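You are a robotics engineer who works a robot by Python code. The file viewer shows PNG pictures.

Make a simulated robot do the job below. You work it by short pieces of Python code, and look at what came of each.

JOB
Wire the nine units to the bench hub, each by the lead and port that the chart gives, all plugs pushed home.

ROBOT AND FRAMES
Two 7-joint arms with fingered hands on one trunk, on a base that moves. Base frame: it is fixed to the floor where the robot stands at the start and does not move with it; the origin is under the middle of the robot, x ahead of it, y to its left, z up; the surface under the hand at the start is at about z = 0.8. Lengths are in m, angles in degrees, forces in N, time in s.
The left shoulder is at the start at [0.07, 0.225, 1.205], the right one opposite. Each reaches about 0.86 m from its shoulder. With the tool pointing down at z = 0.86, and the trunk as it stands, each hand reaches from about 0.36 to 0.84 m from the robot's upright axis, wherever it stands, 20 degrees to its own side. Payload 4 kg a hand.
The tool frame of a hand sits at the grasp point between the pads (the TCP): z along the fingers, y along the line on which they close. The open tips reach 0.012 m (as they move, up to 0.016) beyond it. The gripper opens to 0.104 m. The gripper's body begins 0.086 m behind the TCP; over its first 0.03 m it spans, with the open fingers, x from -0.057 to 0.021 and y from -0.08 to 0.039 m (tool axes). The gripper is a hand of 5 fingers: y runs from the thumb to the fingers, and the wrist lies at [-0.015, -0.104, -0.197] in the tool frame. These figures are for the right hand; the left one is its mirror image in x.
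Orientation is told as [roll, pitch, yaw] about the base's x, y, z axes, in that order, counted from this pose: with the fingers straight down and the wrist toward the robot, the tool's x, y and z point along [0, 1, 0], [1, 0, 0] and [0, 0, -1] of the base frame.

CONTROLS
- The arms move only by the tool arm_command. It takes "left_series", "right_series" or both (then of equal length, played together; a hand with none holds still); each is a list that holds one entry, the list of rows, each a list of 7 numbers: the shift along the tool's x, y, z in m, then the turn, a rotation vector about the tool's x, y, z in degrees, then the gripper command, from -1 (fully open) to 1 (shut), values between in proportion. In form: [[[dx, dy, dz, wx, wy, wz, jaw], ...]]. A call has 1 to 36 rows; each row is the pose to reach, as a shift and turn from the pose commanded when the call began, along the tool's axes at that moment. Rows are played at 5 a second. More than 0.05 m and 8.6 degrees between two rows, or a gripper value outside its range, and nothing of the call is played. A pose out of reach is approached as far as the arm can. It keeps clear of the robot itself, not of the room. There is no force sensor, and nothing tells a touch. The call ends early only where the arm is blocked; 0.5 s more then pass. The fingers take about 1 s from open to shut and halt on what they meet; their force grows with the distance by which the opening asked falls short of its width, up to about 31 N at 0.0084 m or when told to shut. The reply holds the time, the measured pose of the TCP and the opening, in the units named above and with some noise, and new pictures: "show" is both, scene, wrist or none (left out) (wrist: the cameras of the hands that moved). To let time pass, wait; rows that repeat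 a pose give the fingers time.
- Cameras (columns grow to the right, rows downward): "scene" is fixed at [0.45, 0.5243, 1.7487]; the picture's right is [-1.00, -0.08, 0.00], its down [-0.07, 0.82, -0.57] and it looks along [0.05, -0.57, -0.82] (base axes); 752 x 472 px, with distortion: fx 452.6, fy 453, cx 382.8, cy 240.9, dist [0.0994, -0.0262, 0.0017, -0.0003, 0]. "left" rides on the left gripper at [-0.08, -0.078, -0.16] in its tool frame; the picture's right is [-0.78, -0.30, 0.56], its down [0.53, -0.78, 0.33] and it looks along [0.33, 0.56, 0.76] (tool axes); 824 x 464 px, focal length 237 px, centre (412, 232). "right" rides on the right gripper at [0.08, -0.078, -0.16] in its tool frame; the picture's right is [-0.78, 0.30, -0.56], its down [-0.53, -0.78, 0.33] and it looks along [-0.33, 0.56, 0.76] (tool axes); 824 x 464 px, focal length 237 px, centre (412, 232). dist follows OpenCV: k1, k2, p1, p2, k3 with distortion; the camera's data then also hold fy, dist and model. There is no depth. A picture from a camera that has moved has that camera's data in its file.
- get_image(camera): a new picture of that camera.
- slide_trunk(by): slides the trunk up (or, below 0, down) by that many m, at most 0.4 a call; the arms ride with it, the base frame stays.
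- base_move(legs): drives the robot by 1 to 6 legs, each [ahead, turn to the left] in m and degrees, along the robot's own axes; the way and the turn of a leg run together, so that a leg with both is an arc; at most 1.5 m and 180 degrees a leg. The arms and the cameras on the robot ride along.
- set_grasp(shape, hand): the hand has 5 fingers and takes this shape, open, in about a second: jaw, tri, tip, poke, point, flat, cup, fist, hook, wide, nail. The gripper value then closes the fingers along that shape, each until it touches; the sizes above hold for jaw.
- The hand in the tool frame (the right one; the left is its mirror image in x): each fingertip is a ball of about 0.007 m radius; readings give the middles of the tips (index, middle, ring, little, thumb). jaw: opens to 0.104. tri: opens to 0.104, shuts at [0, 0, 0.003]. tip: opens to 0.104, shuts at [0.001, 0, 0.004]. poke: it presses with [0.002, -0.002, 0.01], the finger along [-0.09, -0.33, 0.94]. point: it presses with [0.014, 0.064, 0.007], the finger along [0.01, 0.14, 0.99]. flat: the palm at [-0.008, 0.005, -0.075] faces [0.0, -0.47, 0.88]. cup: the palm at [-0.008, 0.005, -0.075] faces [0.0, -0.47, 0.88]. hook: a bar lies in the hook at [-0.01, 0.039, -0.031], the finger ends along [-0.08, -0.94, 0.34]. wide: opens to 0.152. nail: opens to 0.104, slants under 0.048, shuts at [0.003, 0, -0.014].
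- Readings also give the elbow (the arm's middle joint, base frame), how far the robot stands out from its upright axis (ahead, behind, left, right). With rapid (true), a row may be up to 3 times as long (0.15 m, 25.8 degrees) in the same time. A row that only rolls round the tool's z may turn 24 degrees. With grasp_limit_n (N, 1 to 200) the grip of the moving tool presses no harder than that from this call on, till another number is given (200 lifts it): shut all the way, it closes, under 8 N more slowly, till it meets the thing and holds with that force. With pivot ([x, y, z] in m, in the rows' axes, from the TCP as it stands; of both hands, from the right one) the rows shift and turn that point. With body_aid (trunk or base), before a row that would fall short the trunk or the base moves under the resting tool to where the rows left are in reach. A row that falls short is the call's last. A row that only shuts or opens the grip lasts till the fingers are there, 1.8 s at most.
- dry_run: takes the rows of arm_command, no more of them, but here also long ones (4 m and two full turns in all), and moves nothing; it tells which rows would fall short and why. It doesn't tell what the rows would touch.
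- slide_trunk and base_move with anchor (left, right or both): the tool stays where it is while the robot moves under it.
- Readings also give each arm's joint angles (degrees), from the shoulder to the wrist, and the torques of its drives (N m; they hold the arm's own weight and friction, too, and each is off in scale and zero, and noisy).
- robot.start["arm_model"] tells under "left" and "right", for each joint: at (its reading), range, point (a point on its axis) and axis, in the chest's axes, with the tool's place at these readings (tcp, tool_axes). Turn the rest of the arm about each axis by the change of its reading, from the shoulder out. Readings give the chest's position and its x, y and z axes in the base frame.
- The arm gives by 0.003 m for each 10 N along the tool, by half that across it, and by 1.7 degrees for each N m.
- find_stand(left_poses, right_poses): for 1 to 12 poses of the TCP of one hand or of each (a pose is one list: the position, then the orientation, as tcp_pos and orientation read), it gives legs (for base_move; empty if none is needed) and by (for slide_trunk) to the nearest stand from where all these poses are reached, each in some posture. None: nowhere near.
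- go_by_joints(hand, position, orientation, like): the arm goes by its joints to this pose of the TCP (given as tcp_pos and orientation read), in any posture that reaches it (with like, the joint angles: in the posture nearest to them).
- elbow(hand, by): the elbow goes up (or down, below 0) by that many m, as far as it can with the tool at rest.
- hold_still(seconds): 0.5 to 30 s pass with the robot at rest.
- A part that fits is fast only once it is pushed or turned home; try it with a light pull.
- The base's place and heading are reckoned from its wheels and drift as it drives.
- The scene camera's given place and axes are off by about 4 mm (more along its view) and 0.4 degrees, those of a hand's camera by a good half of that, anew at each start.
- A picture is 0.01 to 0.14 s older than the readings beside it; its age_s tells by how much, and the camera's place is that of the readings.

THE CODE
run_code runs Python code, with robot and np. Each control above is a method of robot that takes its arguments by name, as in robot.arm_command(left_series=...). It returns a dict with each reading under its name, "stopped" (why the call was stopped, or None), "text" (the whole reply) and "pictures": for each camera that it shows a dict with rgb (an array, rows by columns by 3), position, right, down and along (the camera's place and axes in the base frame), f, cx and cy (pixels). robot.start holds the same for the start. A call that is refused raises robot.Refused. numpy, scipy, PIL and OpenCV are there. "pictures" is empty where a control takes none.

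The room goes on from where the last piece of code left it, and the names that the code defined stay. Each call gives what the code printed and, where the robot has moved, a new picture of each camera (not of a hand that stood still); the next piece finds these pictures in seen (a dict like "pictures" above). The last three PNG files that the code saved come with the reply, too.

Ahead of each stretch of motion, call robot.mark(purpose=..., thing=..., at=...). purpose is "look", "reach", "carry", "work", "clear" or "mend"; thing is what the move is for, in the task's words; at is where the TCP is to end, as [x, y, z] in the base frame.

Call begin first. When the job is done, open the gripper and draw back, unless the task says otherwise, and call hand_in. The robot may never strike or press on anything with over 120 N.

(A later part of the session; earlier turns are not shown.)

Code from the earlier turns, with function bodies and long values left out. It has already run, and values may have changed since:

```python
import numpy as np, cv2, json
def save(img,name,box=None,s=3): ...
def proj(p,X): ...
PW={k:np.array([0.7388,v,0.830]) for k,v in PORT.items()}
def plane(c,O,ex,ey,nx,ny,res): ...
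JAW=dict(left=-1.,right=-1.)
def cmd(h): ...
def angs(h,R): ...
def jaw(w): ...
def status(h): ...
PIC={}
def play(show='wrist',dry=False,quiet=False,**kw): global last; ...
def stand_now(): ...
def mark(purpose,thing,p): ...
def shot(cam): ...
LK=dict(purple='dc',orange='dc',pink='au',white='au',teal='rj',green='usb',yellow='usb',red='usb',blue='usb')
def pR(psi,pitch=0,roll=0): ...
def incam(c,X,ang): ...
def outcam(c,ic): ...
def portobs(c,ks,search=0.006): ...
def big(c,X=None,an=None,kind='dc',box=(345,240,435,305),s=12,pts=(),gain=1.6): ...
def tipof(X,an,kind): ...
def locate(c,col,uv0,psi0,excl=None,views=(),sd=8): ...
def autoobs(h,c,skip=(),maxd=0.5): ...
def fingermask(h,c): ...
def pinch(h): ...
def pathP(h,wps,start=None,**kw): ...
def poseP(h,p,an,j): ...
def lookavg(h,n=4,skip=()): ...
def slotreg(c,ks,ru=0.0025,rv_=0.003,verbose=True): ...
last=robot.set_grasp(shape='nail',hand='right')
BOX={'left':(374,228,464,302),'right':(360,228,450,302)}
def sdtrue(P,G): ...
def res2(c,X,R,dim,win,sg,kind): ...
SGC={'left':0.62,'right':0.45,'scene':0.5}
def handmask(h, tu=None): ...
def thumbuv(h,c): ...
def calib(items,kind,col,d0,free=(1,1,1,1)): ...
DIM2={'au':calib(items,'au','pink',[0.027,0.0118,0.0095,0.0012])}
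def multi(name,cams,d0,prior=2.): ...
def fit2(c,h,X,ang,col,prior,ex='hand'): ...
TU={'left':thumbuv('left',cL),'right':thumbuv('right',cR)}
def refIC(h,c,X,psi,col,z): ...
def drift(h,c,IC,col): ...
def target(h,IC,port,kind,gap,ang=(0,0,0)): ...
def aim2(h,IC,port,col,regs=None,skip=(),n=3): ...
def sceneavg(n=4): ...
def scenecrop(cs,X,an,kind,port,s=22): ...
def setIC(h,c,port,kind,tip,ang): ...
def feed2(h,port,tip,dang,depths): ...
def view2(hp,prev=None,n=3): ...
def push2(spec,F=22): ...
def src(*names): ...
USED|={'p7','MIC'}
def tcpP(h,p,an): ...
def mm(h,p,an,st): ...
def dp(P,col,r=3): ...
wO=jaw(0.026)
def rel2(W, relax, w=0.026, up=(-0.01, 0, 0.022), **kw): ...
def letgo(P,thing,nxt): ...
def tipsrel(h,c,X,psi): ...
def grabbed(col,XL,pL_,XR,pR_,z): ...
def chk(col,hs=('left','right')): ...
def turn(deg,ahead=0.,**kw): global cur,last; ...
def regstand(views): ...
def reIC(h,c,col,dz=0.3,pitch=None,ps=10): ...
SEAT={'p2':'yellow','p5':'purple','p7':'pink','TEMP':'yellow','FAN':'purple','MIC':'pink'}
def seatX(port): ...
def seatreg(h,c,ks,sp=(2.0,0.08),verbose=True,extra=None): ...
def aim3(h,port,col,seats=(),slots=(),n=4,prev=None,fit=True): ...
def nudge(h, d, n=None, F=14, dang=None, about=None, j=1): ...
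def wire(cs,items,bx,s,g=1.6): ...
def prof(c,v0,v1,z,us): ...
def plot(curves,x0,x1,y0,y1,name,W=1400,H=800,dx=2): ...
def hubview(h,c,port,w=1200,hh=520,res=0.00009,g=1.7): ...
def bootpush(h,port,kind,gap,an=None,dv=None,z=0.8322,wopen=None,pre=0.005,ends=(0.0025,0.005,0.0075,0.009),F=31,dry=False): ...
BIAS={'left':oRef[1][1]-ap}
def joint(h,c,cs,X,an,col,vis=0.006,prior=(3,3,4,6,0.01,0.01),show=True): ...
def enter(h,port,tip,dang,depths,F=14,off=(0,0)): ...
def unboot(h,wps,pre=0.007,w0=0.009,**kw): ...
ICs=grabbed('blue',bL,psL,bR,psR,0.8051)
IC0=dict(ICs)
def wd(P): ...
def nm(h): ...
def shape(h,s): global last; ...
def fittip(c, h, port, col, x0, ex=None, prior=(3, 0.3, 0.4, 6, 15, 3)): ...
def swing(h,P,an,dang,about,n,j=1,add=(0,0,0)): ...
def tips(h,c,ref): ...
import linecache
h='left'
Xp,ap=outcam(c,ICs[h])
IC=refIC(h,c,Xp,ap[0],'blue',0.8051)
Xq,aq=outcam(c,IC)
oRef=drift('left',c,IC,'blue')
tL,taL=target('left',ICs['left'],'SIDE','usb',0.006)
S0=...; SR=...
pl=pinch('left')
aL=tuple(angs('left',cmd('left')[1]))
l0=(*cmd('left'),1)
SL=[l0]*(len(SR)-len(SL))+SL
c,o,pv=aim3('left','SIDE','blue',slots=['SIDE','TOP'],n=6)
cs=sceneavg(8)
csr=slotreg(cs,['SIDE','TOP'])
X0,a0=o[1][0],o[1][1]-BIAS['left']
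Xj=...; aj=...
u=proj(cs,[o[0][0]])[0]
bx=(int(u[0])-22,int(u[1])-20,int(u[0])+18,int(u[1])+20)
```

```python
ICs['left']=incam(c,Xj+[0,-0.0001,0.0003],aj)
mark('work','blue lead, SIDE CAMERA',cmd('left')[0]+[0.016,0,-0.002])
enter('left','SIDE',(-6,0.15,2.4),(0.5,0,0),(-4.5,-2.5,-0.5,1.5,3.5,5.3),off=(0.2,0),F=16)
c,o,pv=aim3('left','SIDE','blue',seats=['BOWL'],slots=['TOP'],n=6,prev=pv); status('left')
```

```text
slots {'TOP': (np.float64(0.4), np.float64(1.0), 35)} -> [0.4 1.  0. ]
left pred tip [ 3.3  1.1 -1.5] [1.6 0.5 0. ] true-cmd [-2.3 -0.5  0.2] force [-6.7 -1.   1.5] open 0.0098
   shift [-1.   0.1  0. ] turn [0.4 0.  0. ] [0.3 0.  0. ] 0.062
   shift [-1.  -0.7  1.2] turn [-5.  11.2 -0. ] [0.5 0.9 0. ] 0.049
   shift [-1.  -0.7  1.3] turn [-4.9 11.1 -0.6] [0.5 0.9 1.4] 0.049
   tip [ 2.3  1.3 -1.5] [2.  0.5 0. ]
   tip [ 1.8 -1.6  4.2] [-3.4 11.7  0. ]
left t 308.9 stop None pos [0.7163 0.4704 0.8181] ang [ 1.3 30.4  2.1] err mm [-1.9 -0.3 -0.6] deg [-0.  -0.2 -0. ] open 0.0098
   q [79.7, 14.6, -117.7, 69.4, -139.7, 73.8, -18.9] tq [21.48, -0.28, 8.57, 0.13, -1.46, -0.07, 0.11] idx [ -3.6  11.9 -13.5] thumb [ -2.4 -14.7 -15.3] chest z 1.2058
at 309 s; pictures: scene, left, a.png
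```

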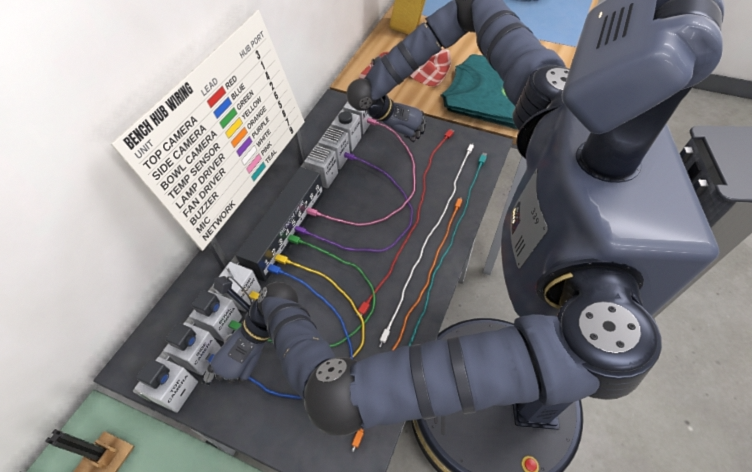

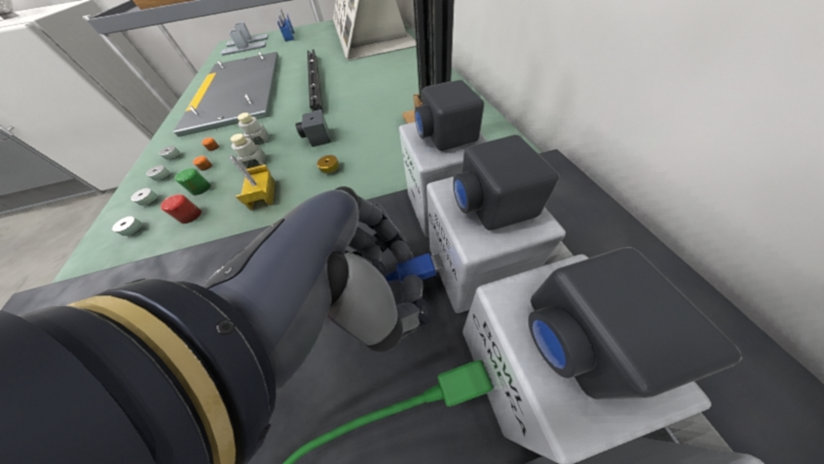

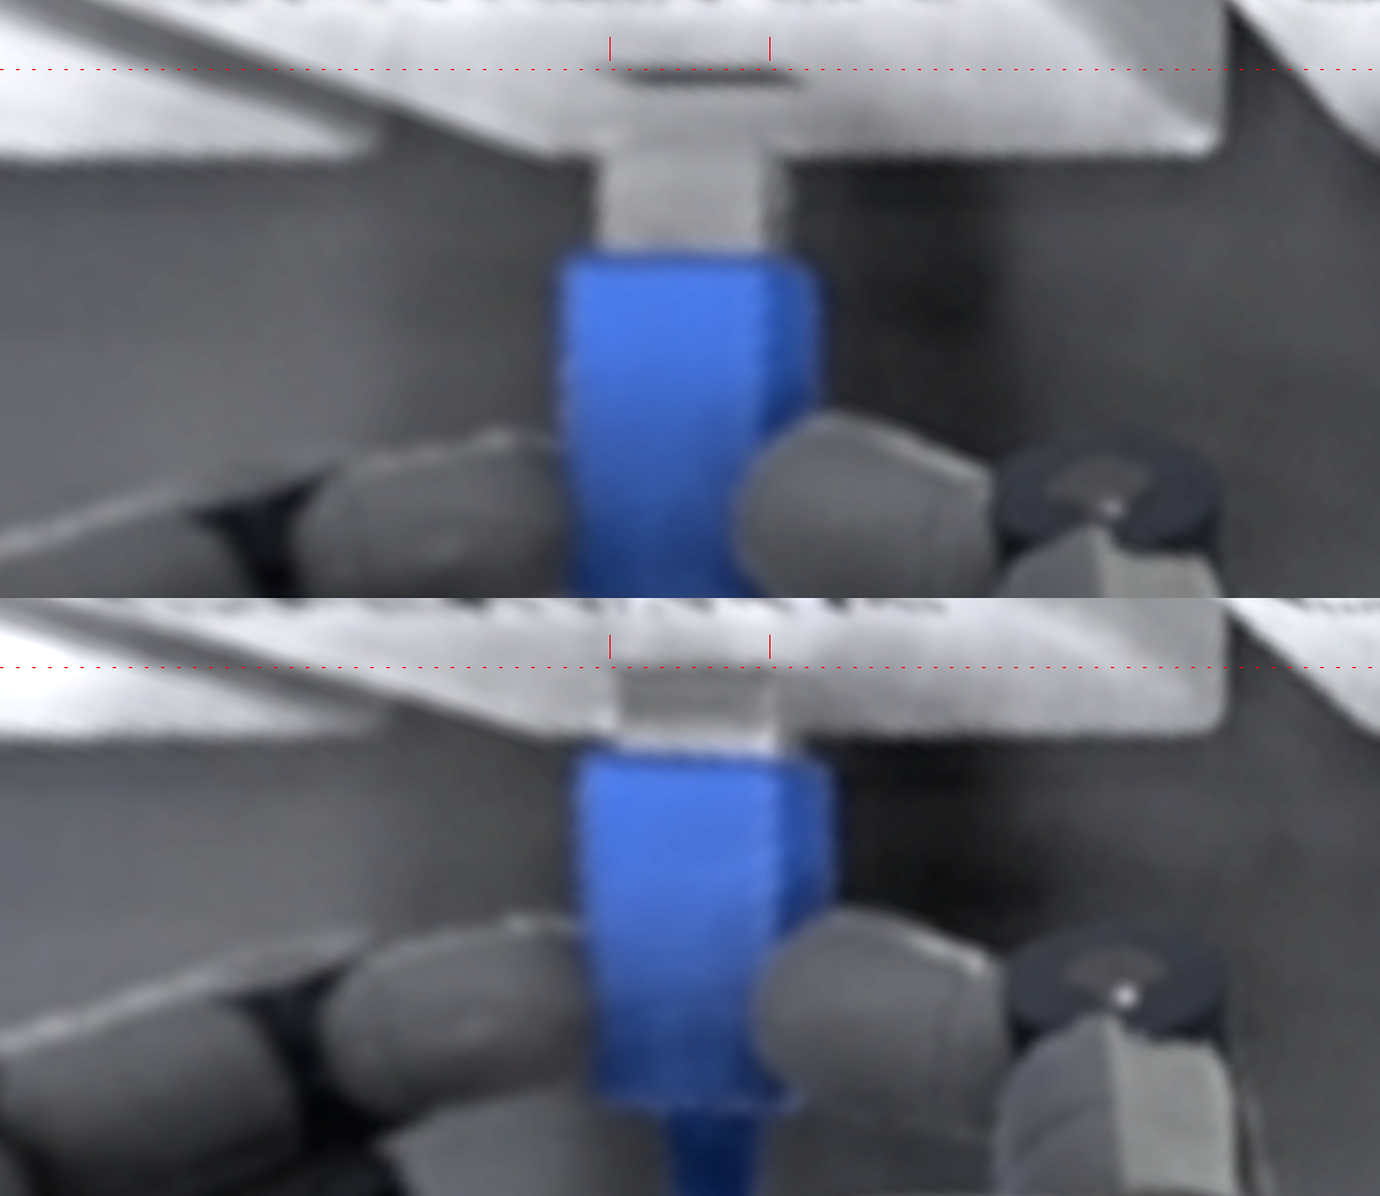

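```python
cs=sceneavg(8); csr=slotreg(cs,['TOP']); 
c1=lookavg('left',8,skip=('SIDE',)); c2=seatreg('left',c1,['BOWL'],extra=portobs(c1,['TOP'])); print(np.round((c2['position']-c['position'])*1e3,1),np.round((c1['position']-c['position'])*1e3,1))
for cc in (c,c1,c2):
    Xp,ap=outcam(cc,ICs['left'])
    Xj,aj=joint('left',cc,csr,Xp,ap,'blue',0.005); print(np.round((Xj-PW['SIDE'])*1e3,1),np.round(aj,1),'tip',np.round((tipof(Xj,aj,'usb')-PW['SIDE'])*1e3,1))
    Xb,ab=fittip(cc,'left','SIDE','blue',(2.3,0,0,0,3,0),ex=handmask('left',TU['left'])); tips('left',cc,PW['SIDE'])
save(np.hstack([big(cs,box=bx,s=16,gain=1.2),wire(csr,[(Xj,aj,'usb')],bx,16,g=1.2)]),'s.png',s=1)
save(np.hstack([big(c1,box=BOX['left'],s=8,gain=1.2),big(c2,Xb,ab,'usb',box=BOX['left'],s=8,gain=1.2)]),'a.png',s=1)
```

```text
slots {'TOP': (np.float64(-0.0), np.float64(-0.1), 81)} -> [-0.  -0.1  0. ]
pnp ['TOP'] drop [] [ 0.41 -0.39 -0.06  0.01  0.01  0.  ] [0.29 0.3  0.69] 0.03
   BOWL [-0.4 -0.4 -0. ] 1.0 0.05
seatreg shift [ 0.4  0.4 -0.3] [-0.01 -0.02 -0.03] sd [0.3 0.4 0.4] rms 0.1
[ 0.3  1.  -0.2] [-0.   0.6  0.1]
joint [-1.2 -0.6  1.3  0.4  0.   0. ] [0.1 0.1 0.3 0.3 0.  0. ] 62 rms 0.067
[-20.9  -0.2  -0.4] [1.9 0.5 0. ] tip [ 2.1  0.6 -0.2]
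tip fit [ 2.2 -0.3  1.8 -1.2  7.2 -1.5] [0.1 0.2 0.5 0.4 0.7 1.3] rms 0.055
left tips [[-26.1, 13.5, 1.7], [-27.4, -13.1, 1.6]] true-cmd [-2.3 -0.5  0.2] open 0.0098 force [-6.7 -1.   1.5]
joint [-1.2 -0.8  1.6  0.3  0.   0. ] [0.1 0.1 0.3 0.3 0.  0. ] 61 rms 0.063
[-20.9   0.2   0.1] [1.9 0.5 0.1] tip [2.1 1.  0.3]
tip fit [ 2.  -0.3  3.2 -2.4  9.9 -1.4] [0.1 0.3 0.5 0.5 0.9 1.3] rms 0.054
left tips [[-26.0, 14.2, 1.8], [-27.4, -12.5, 1.7]] true-cmd [-2.3  0.1  0.4] open 0.0098 force [-6.7 -1.   1.5]
joint [-1.3 -1.   2.   0.3  0.   0. ] [0.1 0.1 0.3 0.3 0.  0. ] 63 rms 0.059
[-20.6   0.4   0.1] [1.9 0.5 0. ] tip [2.4 1.2 0.3]
tip fit [ 2.2 -0.2  3.3 -2.6 10.2 -1.5] [0.1 0.2 0.5 0.5 0.9 1.3] rms 0.053
left tips [[-25.7, 14.5, 1.5], [-27.1, -12.1, 1.4]] true-cmd [-2.   0.5  0. ] open 0.0098 force [-6.7 -1.   1.5]
at 309 s; pictures: s.png, a.png
```

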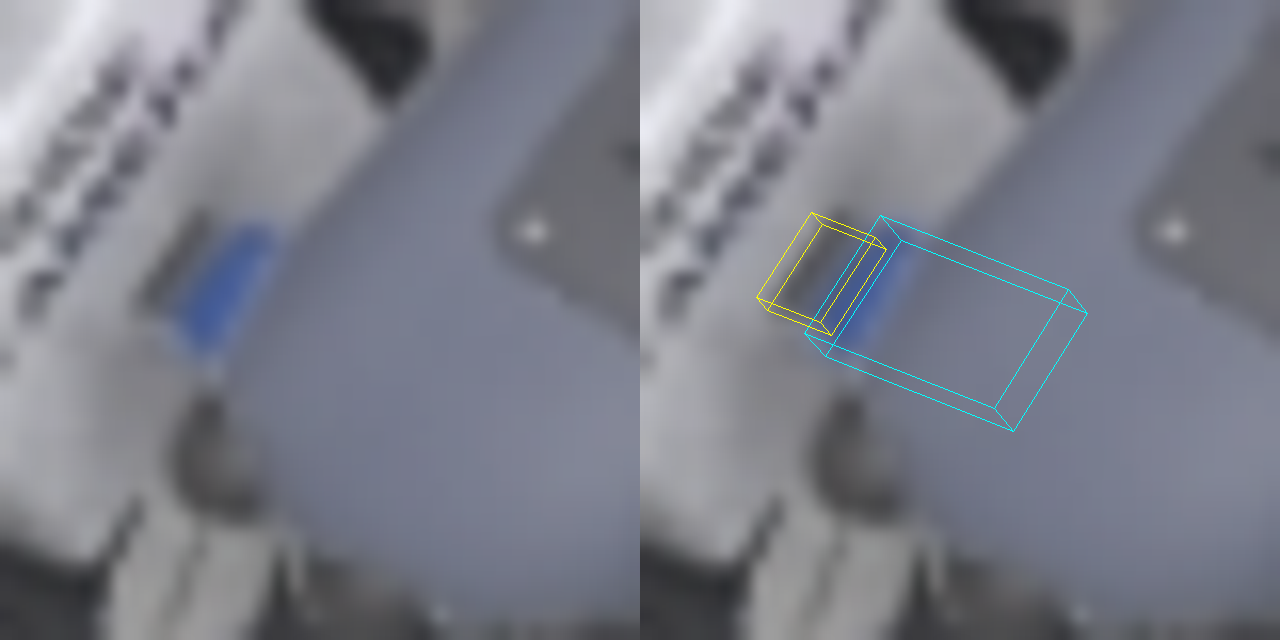

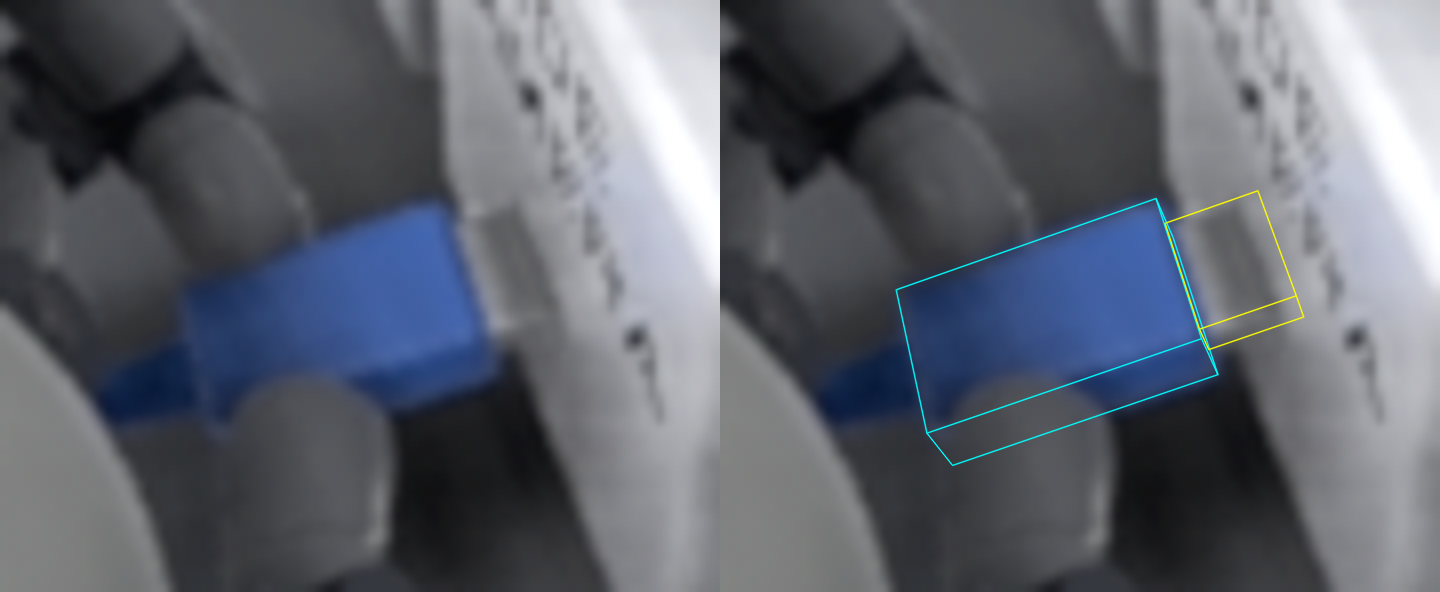

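```python
nudge('left',(4.5,-0.4,1.1),n=3,F=20,dang=(0.5,0,0),about=pinch('left'))
c,o,pv=aim3('left','SIDE','blue',seats=['BOWL'],slots=['TOP'],n=6,prev=pv); status('left'); tips('left',c,PW['SIDE'])
```

```text
slots {'TOP': (np.float64(0.5), np.float64(0.8), 32)} -> [0.5 0.8 0. ]
left pred tip [ 5.8  1.  -0.9] [ 2.1  0.5 -0.1] true-cmd [-4.3 -0.5 -0.3] force [-11.9  -2.3   2.6] open 0.0093
   shift [-2.  -0.1  0. ] turn [-0.5  0.  -0. ] [0.3 0.  0. ] 0.071
   shift [-2.  -0.2  0.1] turn [-6.4 12.6 -0. ] [0.4 0.8 0. ] 0.057
   shift [-2.1 -0.3  0.4] turn [-5.9 11.7 -5.3] [0.4 0.8 1. ] 0.055
   tip [ 3.8  0.7 -0.9] [ 1.7  0.5 -0.1]
   tip [ 3.2 -1.8  4.3] [-4.2 13.  -0.1]
left t 310.0 stop None pos [0.7188 0.4696 0.8187] ang [ 1.9 30.4  2.1] err mm [-3.9 -0.7 -1.1] deg [-0.  -0.2  0.1] open 0.0093
   q [79.6, 14.0, -117.4, 68.3, -139.1, 73.9, -19.3] tq [23.28, -0.21, 9.77, -1.47, -1.99, -0.53, 0.09] idx [ -3.6  11.9 -13.5] thumb [ -2.  -14.3 -15.8] chest z 1.2063
left tips [[-23.7, 13.2, 2.2], [-25.4, -13.1, 2.5]] true-cmd [-4.3 -0.5 -0.3] open 0.0093 force [-11.9  -2.3   2.6]
at 310 s; pictures: scene, a.png
```

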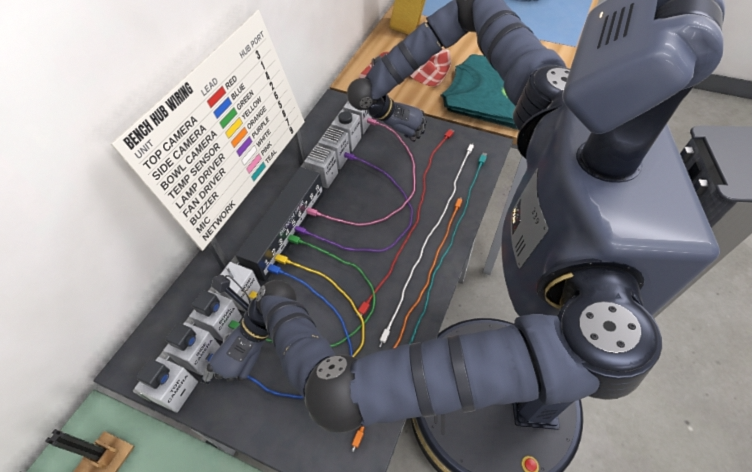

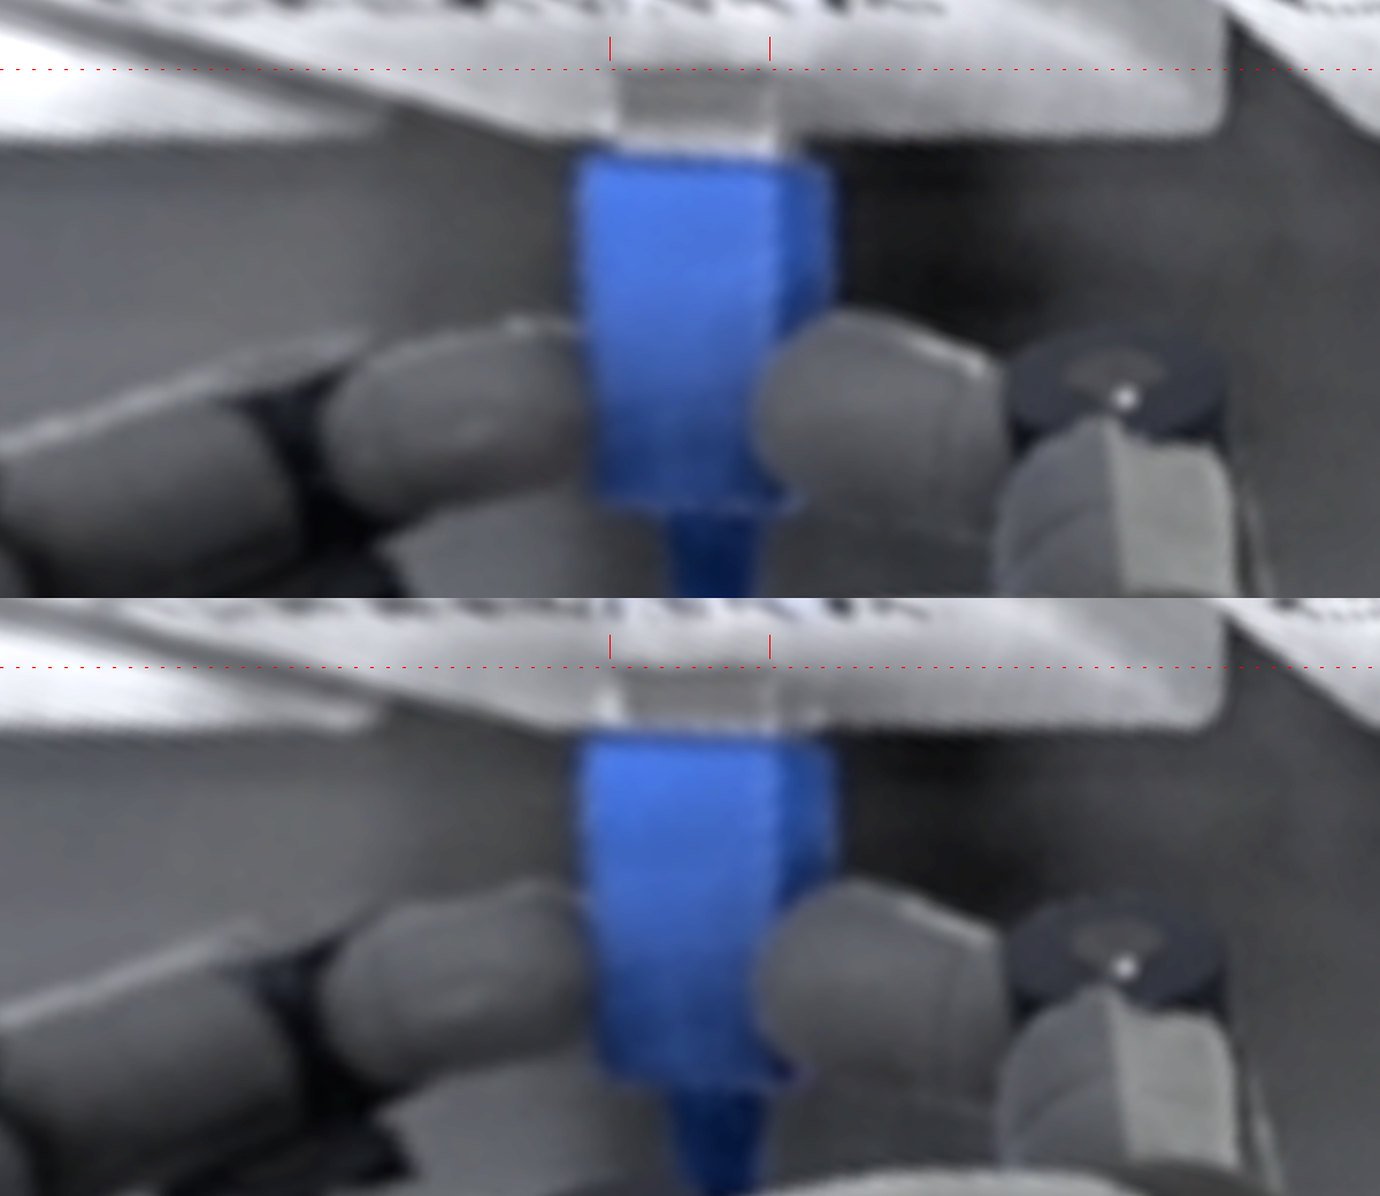

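```python
nudge('left',(3.2,-0.3,0.6),n=3,F=24)
c,o,pv=aim3('left','SIDE','blue',seats=['BOWL'],slots=['TOP'],n=6,prev=pv); status('left'); tips('left',c,PW['SIDE'])
```

```text
slots {'TOP': (np.float64(0.7), np.float64(1.0), 28)} -> [0.7 1.  0. ]
left pred tip [9.8 0.9 1.1] [ 2.1  0.6 -0.1] true-cmd [-3.5 -0.3  1.1] force [-12.2  -2.1   3.6] open 0.0093
   shift [-3.1 -0.  -0. ] turn [-2.  0. -0.] [0.3 0.  0. ] 0.067
   shift [-3.1 -0.1  0. ] turn [-9.8 15.6  0. ] [0.4 0.8 0. ] 0.054
   shift [-3.1 -0.1 -0. ] turn [-10.4  16.7   3.3] [0.5 0.8 1.3] 0.054
   tip [ 6.7 -0.1  1.1] [ 0.1  0.6 -0.1]
   tip [ 5.6 -3.1  7.3] [-7.7 16.2 -0.1]
left t 311.0 stop None pos [0.7217 0.4707 0.8205] ang [ 1.9 30.4  2.1] err mm [-4.2  0.7  0.1] deg [-0.  -0.2  0.1] open 0.0093
   q [79.6, 13.6, -117.2, 67.4, -138.9, 73.6, -19.8] tq [22.6, -1.07, 9.56, -1.5, -1.83, -0.63, 0.08] idx [ -3.6  11.9 -13.5] thumb [ -2.  -13.6 -16.8] chest z 1.2063
left tips [[-19.7, 13.1, 4.1], [-21.9, -12.5, 5.3]] true-cmd [-3.5 -0.3  1.1] open 0.0093 force [-12.2  -2.1   3.6]
at 311 s; pictures: scene, left, a.png
```

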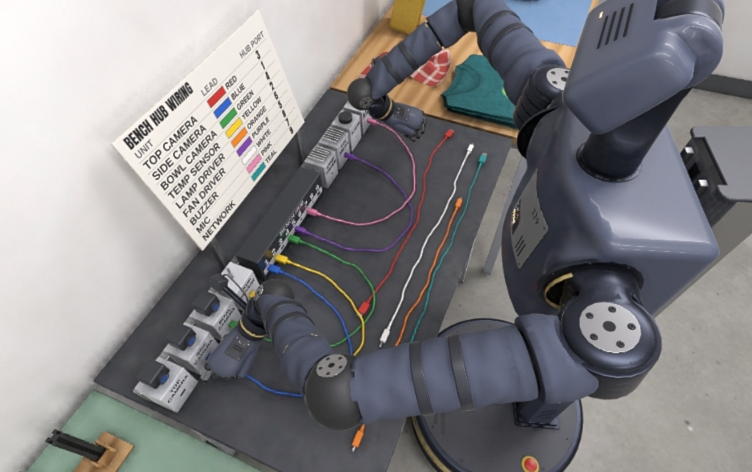

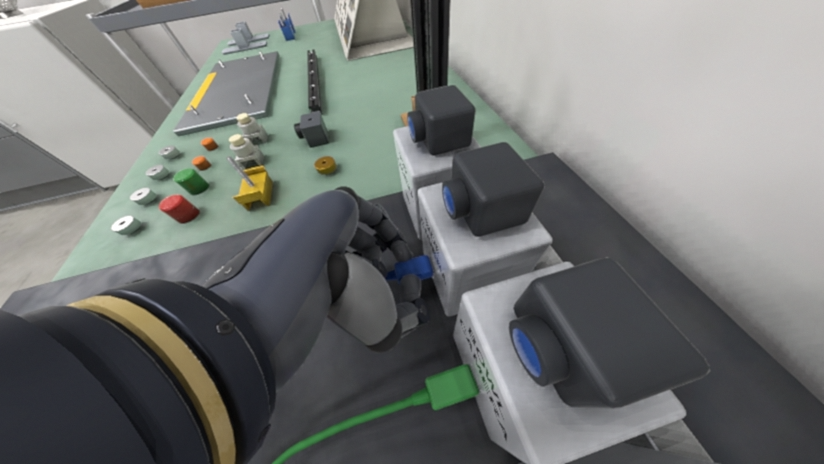

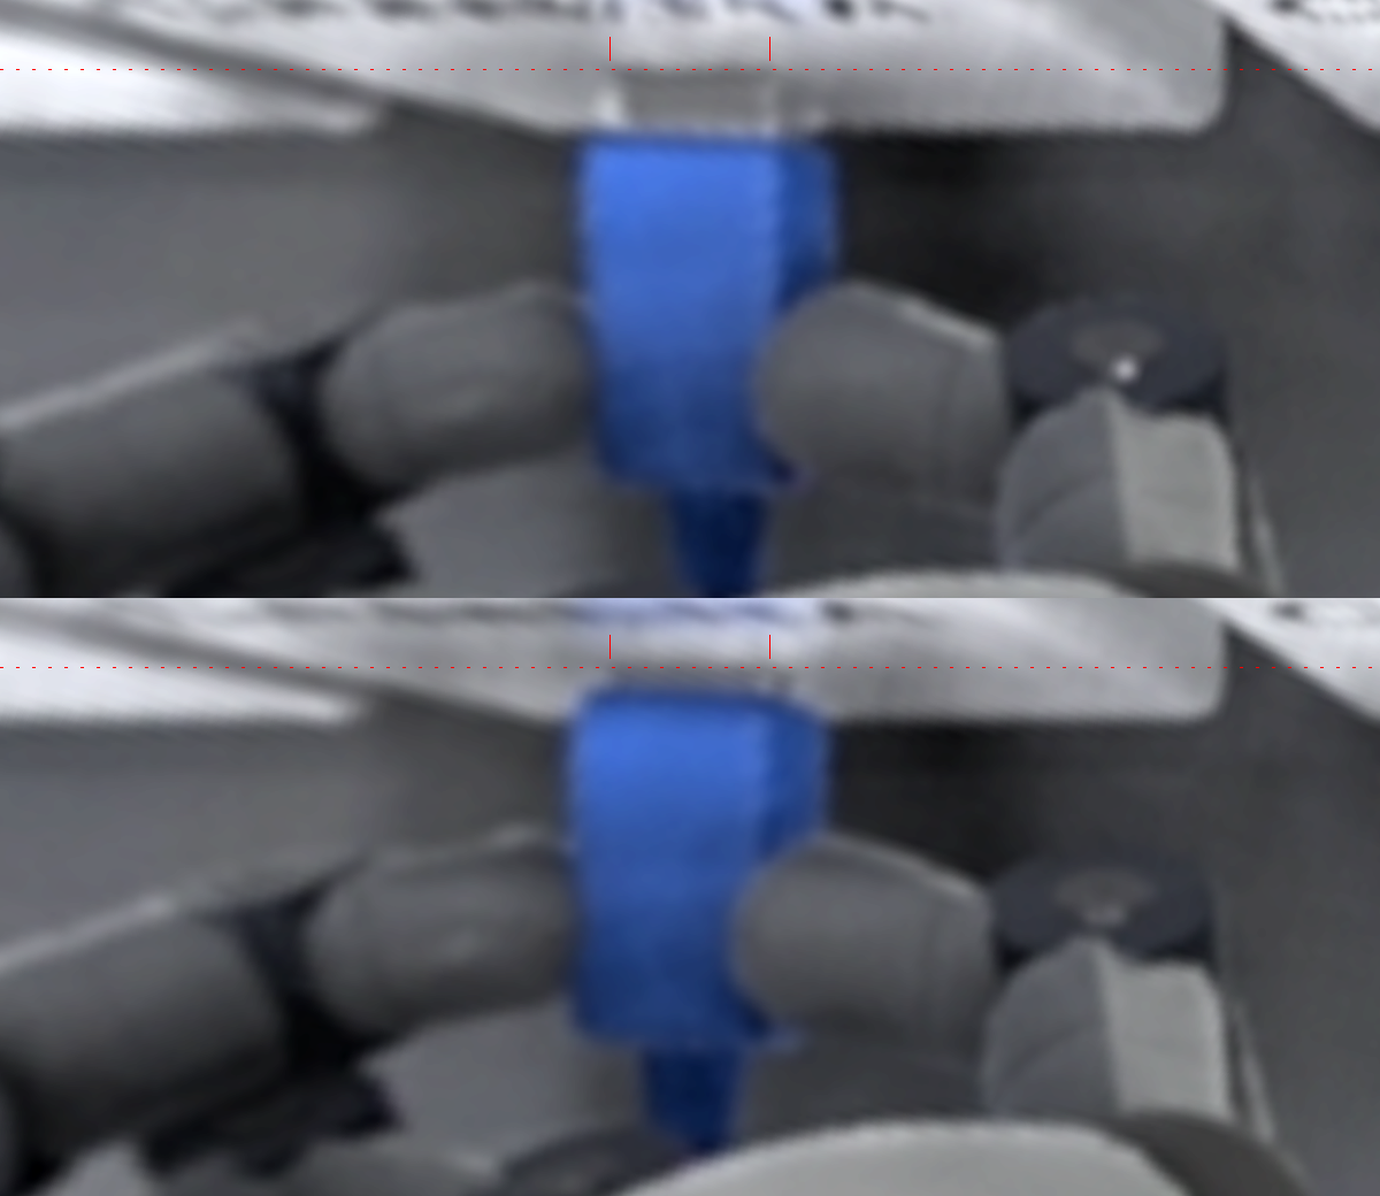

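```python
h='left'; p0=pinch(h); a0=np.array(angs(h,cmd(h)[1])); print(np.round(p0,4),np.round(a0,1))
def boothome(h,port,gap,vB,aB,pre,w=0.0185,zB=0.8325,push=0.0135,back=0.0088,L=0.0278):
    p0=pinch(h); a0=np.array(angs(h,cmd(h)[1])); w=jaw(w); uB=PW[port][0]-gap-L-back
    s0=poseP(h,p0-[pre*0.8,0,0],a0,1); s1=poseP(h,p0-[pre,0,0],a0,w)
    A=[s0,s1]+pathP(h,[((uB+0.003,vB,p0[2]),aB,w),((uB,vB,zB),aB,jaw(0.012))],start=s1,vp=0.010,va=5)
    uE=PW[port][0]-0.0005-L-back+push-0.0055
    B=[poseP(h,(uB,vB,zB),aB,1)]+[poseP(h,(u,vB,zB),aB,1) for u in np.linspace(uB,uE,int(np.ceil((uE-uB)/0.0032))+1)[1:]]
    print('boot',round(uB,4),'end',round(uE,4),len(A),len(B)); return A,B
A,B=boothome('left','SIDE',0.0028,p0[1]+0.0005,(5,29.5,1.8),0.005)
play(left=A,grasp_limit_n=16,quiet=True,show='none'); play(left=B,grasp_limit_n=31,quiet=True)
c,o,pv=aim3('left','SIDE','blue',seats=['BOWL'],slots=['TOP'],n=6,prev=pv,fit=False); tips('left',c,PW['SIDE'])
```

```text
[0.7208 0.4693 0.834 ] [ 1.8 30.2  2.2]
boot 0.6986 end 0.7089 6 5
slots {'TOP': (np.float64(0.5), np.float64(1.0), 37)} -> [0.5 1.  0. ]
left pred tip [-7.   3.1 -2.4] [ 5.4 -0.5 -0.3] true-cmd [-8.4 -0.3 -0.4] force [-14.4   0.6   0.6] open 0.0
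left tips [[-36.2, 6.8, 1.8], [-38.4, -7.6, 1.0]] true-cmd [-8.4 -0.3 -0.4] open 0.0 force [-14.4   0.6   0.6]
at 316 s; pictures: scene, left, a.png
```

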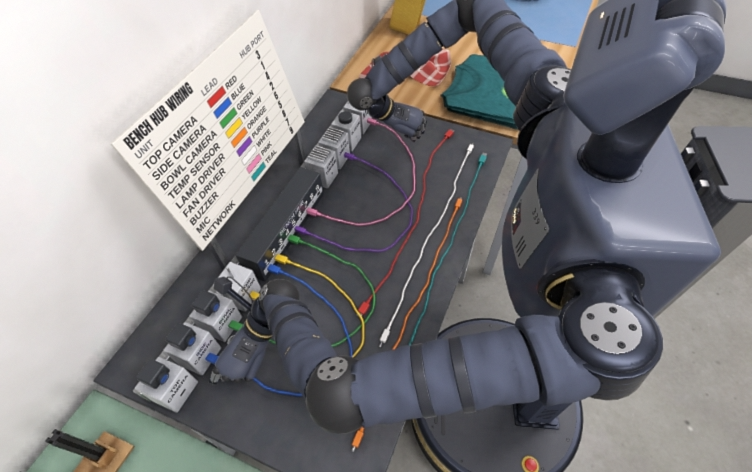

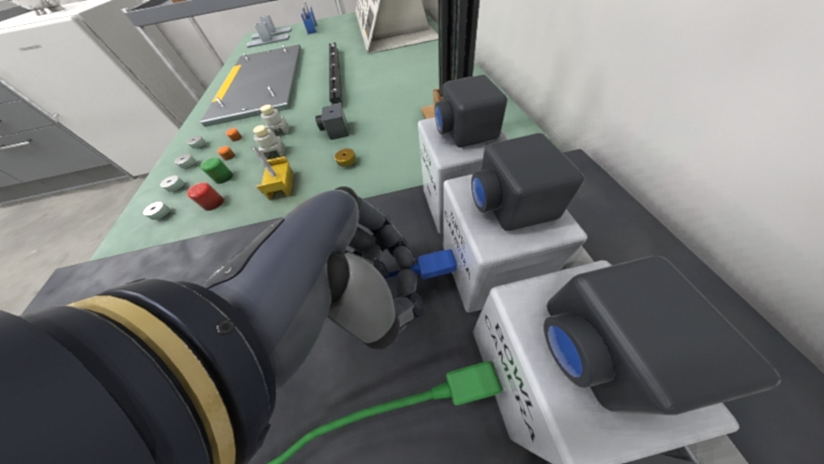

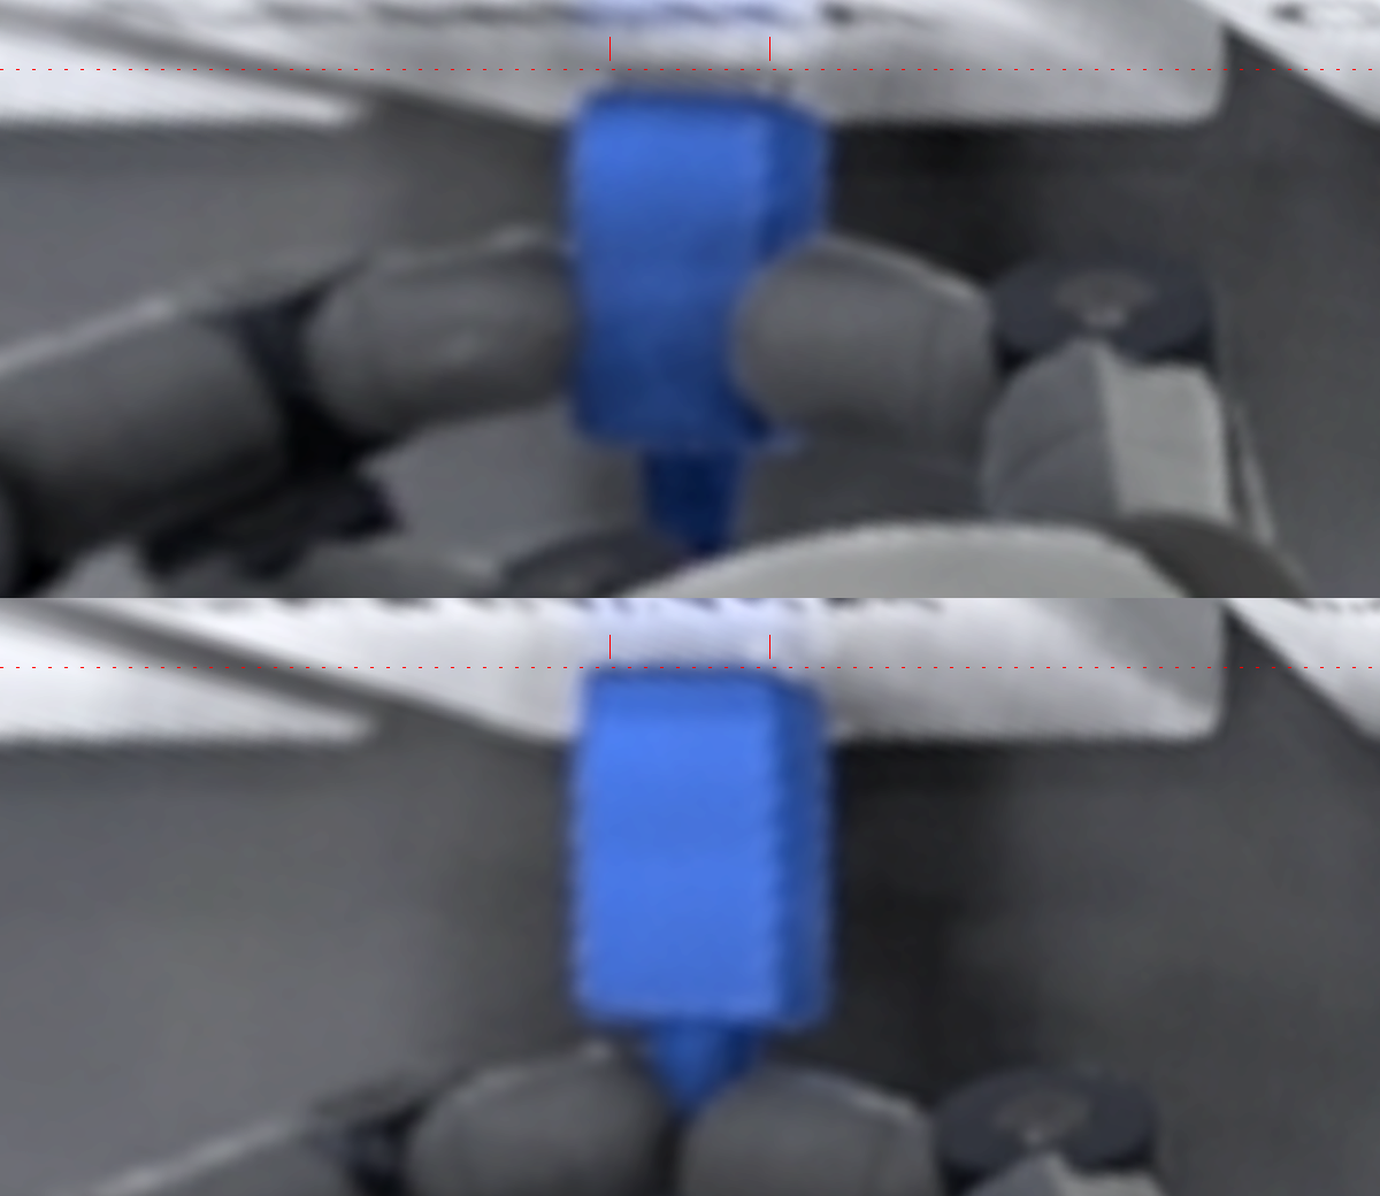

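```python
def gapfit(h,c,port,col,ex=None,g0=0.0005):
    X0=PW[port]-[g0+DIM2[LK[col]][0]/2,0,0]
    X_,an_,sd,rms=fit2(c,h,X0,(0,0,0),col,[4,4,0.01,3,0.01,0.01],ex=ex); print('  ',port,'gap',round((PW[port][0]-X_[0]-DIM2[LK[col]][0]/2)*1e3,2),'v',round((X_[1]-PW[port][1])*1e3,1),'yaw',round(an_[0],1),round(rms,3)); return X_
c1=lookavg('left',8,skip=('SIDE',))
for cc in (c,c1):
    gapfit('left',cc,'SIDE','blue',fingermask('left',cc)); gapfit('left',cc,'BOWL','green')
SGC['scene']=0.6
cs=sceneavg(10); csr=slotreg(cs,['TOP'])
ims=[]
for p in('SIDE','BOWL','p1','p2','p4'):
    X=PW[p]; im=plane(csr,[X[0]-0.012,X[1],X[2]+0.004],[0,-1,0],[-1,0,0],280,420,0.00012); im=np.clip(im*1.3,0,255).astype(np.uint8); y=int(210-0.012/0.00012); im[y,::6]=(255,0,0); ims.append(im)
save(np.hstack(ims),'s.png',s=1)
```

```text
pnp ['TOP'] drop [] [ 0.37 -0.19 -0.06  0.01  0.01  0.  ] [0.29 0.3  0.69] 0.02
   SIDE gap 0.07 v 0.2 yaw -0.2 0.051
   BOWL gap 0.81 v -1.0 yaw 0.9 0.048
   SIDE gap 0.09 v 0.6 yaw -0.2 0.05
   BOWL gap 0.83 v -0.6 yaw 0.9 0.048
slots {'TOP': (np.float64(-0.0), np.float64(-0.1), 83)} -> [-0.  -0.1  0. ]
at 316 s; pictures: s.png
```

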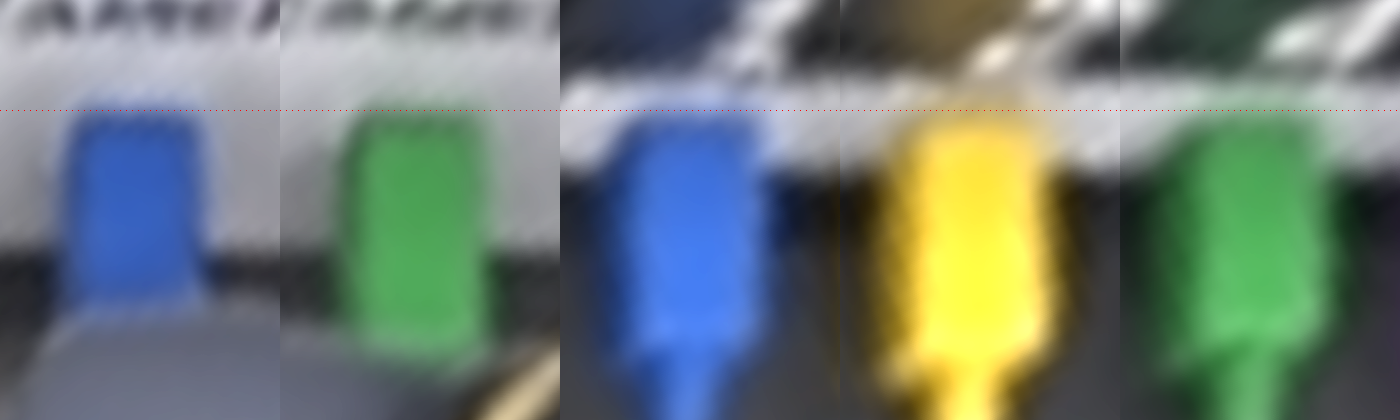

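```python
USED.add('SIDE'); SEAT['SIDE']='blue'
s0=stand_now(); TURN=-11.5
def pre(p,an,deg=None):
    deg=TURN if deg is None else deg; c_=np.array([s0[0],s0[1],0]); return c_+pR(-deg)@(np.array(p)-c_),(an[0]-deg,an[1],an[2])
cR=lookavg('right',4); rR,aR_=locate(cR,'red',(0.498,-0.398),-89)
cs=sceneavg(); locate(cs,'red',(0.498,-0.398),-89); rL,aL_=locate(cs,'red',(0.495,0.233),85)
pw,aw=pre((0.470,0.135,0.875),(86,25,2)); print(np.round(pw,3),aw)
A,S=unboot('left',[((0.61,0.41,0.895),(38,28,2),wO),(pw,aw,wO)],pre=0.007,vp=0.04,va=8)
d=play(left=A+S,dry=True)
c_=np.array([s0[0],s0[1],0]); print('right after turn',np.round(c_+pR(TURN)@(pinch('right')-c_),3))
print([ (p_,mm('left',p_,a_,s0)) for p_,a_ in((pw,aw),)])
```

```text
pnp ['NET', 'tealR'] drop [] [-1.65 -0.04 -0.41  0.01 -0.07 -0.03] [0.4  0.32 0.21] 0.08
red [ 0.4997 -0.393   0.8051] -100.0 [0.12 0.09 0.45] 0.069
red [ 0.4995 -0.3937  0.8051] -100.6 [0.67 0.31 1.17] 0.057
red [0.494  0.237  0.8051] 79.3 [0.4  0.25 1.06] 0.121
[0.456 0.205 0.875] (97.5, 25, 2)
19 rows: every row is in reach
left fingertips at the last pose, as now bent (base frame): [[0.493, 0.051, 0.875], [0.497, 0.02, 0.909], [0.496, 0.001, 0.909], [0.494, -0.011, 0.908], [0.506, 0.044, 0.875]]
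right after turn [ 0.496 -0.381  0.875]
[(array([0.45615004, 0.20524787, 0.875     ]), (12.7, [83, -10, -116, 71, -59, 100, 75]))]
at 316 s; pictures: scene
```

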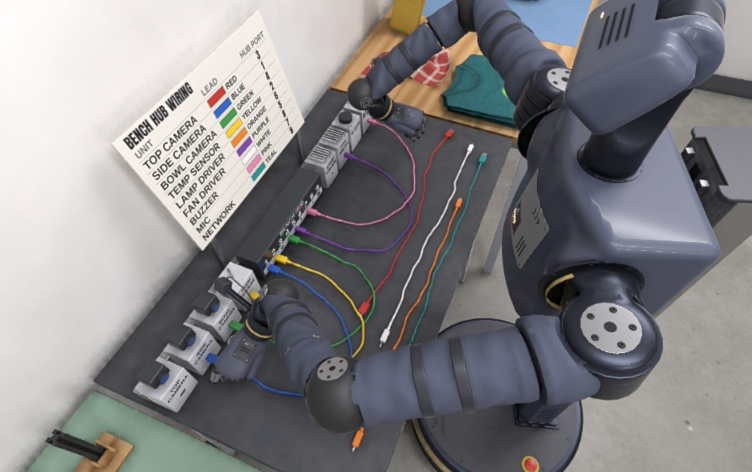

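```python
mark('clear','blue lead',A[-1][0]); play(left=A,grasp_limit_n=12,show='none',quiet=True)
mark('reach','red lead',np.array([0.470,0.135,0.862])); play(left=S,show='none')
turn(TURN)
for k in range(2):
    regstand([(h,PIC[h],autoobs(h,shot(h))) for h in('left','right')])
TQ0=last
print(np.round(stand_now(),4)); [print(h,np.round(pinch(h),4),np.round(angs(h,cmd(h)[1]),1)) for h in('left','right')]
```

```text
left t 321.8 stop None pos [0.4545 0.2087 0.8602] ang [97.6 25.3  2.1] err mm [-0.7 -0.3 -0.7] deg [0.3 0.1 0.1] open 0.0257
   q [73.7, -7.0, -102.6, 71.3, -72.0, 109.7, 79.7] tq [15.77, -1.96, 8.38, 3.55, 0.24, 0.71, -0.07] idx [ -2.3  19.6 -13.5] thumb [ -1.5 -20.7 -14.5] chest z 1.207
stopped None [0.1174 0.1015 7.6563 1.2082]
left [0.4697 0.1359 0.8749] [86.  25.2  2.3] [73.7, -7.0, -102.6, 71.3, -72.1, 109.7, 79.6]
right [ 0.4961 -0.3798  0.8731] [-91.3  24.9  -2.2] [97.7, 71.6, -129.5, 95.8, -87.6, 103.1, 39.9]
left [ 2.000e-02  1.200e-01  2.900e-01  2.959e+01 -1.000e-02 -2.000e-02] {'orangeL': [151.47, 90.38], 'tealL': [-53.64, 142.74]}
right [0. 0. 0. 0. 0. 0.] {}
stand [-142.44    1.39  119.46] [34.6 10.   0.4]
left [0. 0. 0. 0. 0. 0.] {}
right [ 0.09  0.02  0.01 -0.    0.01  0.  ] {'orangeL': [-0.01, -0.0]}
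stand [-155.63   -9.02  119.64] [6.06 6.47 0.88]
[-3.480000e-02  9.060000e-02  1.273758e+02  1.208200e+00]
left [-0.2394  0.3795  0.8749] [-154.3   25.2    2.3]
right [0.1954 0.6582 0.8731] [28.4 24.9 -2.2]
at 323 s; pictures: scene, right, left
```

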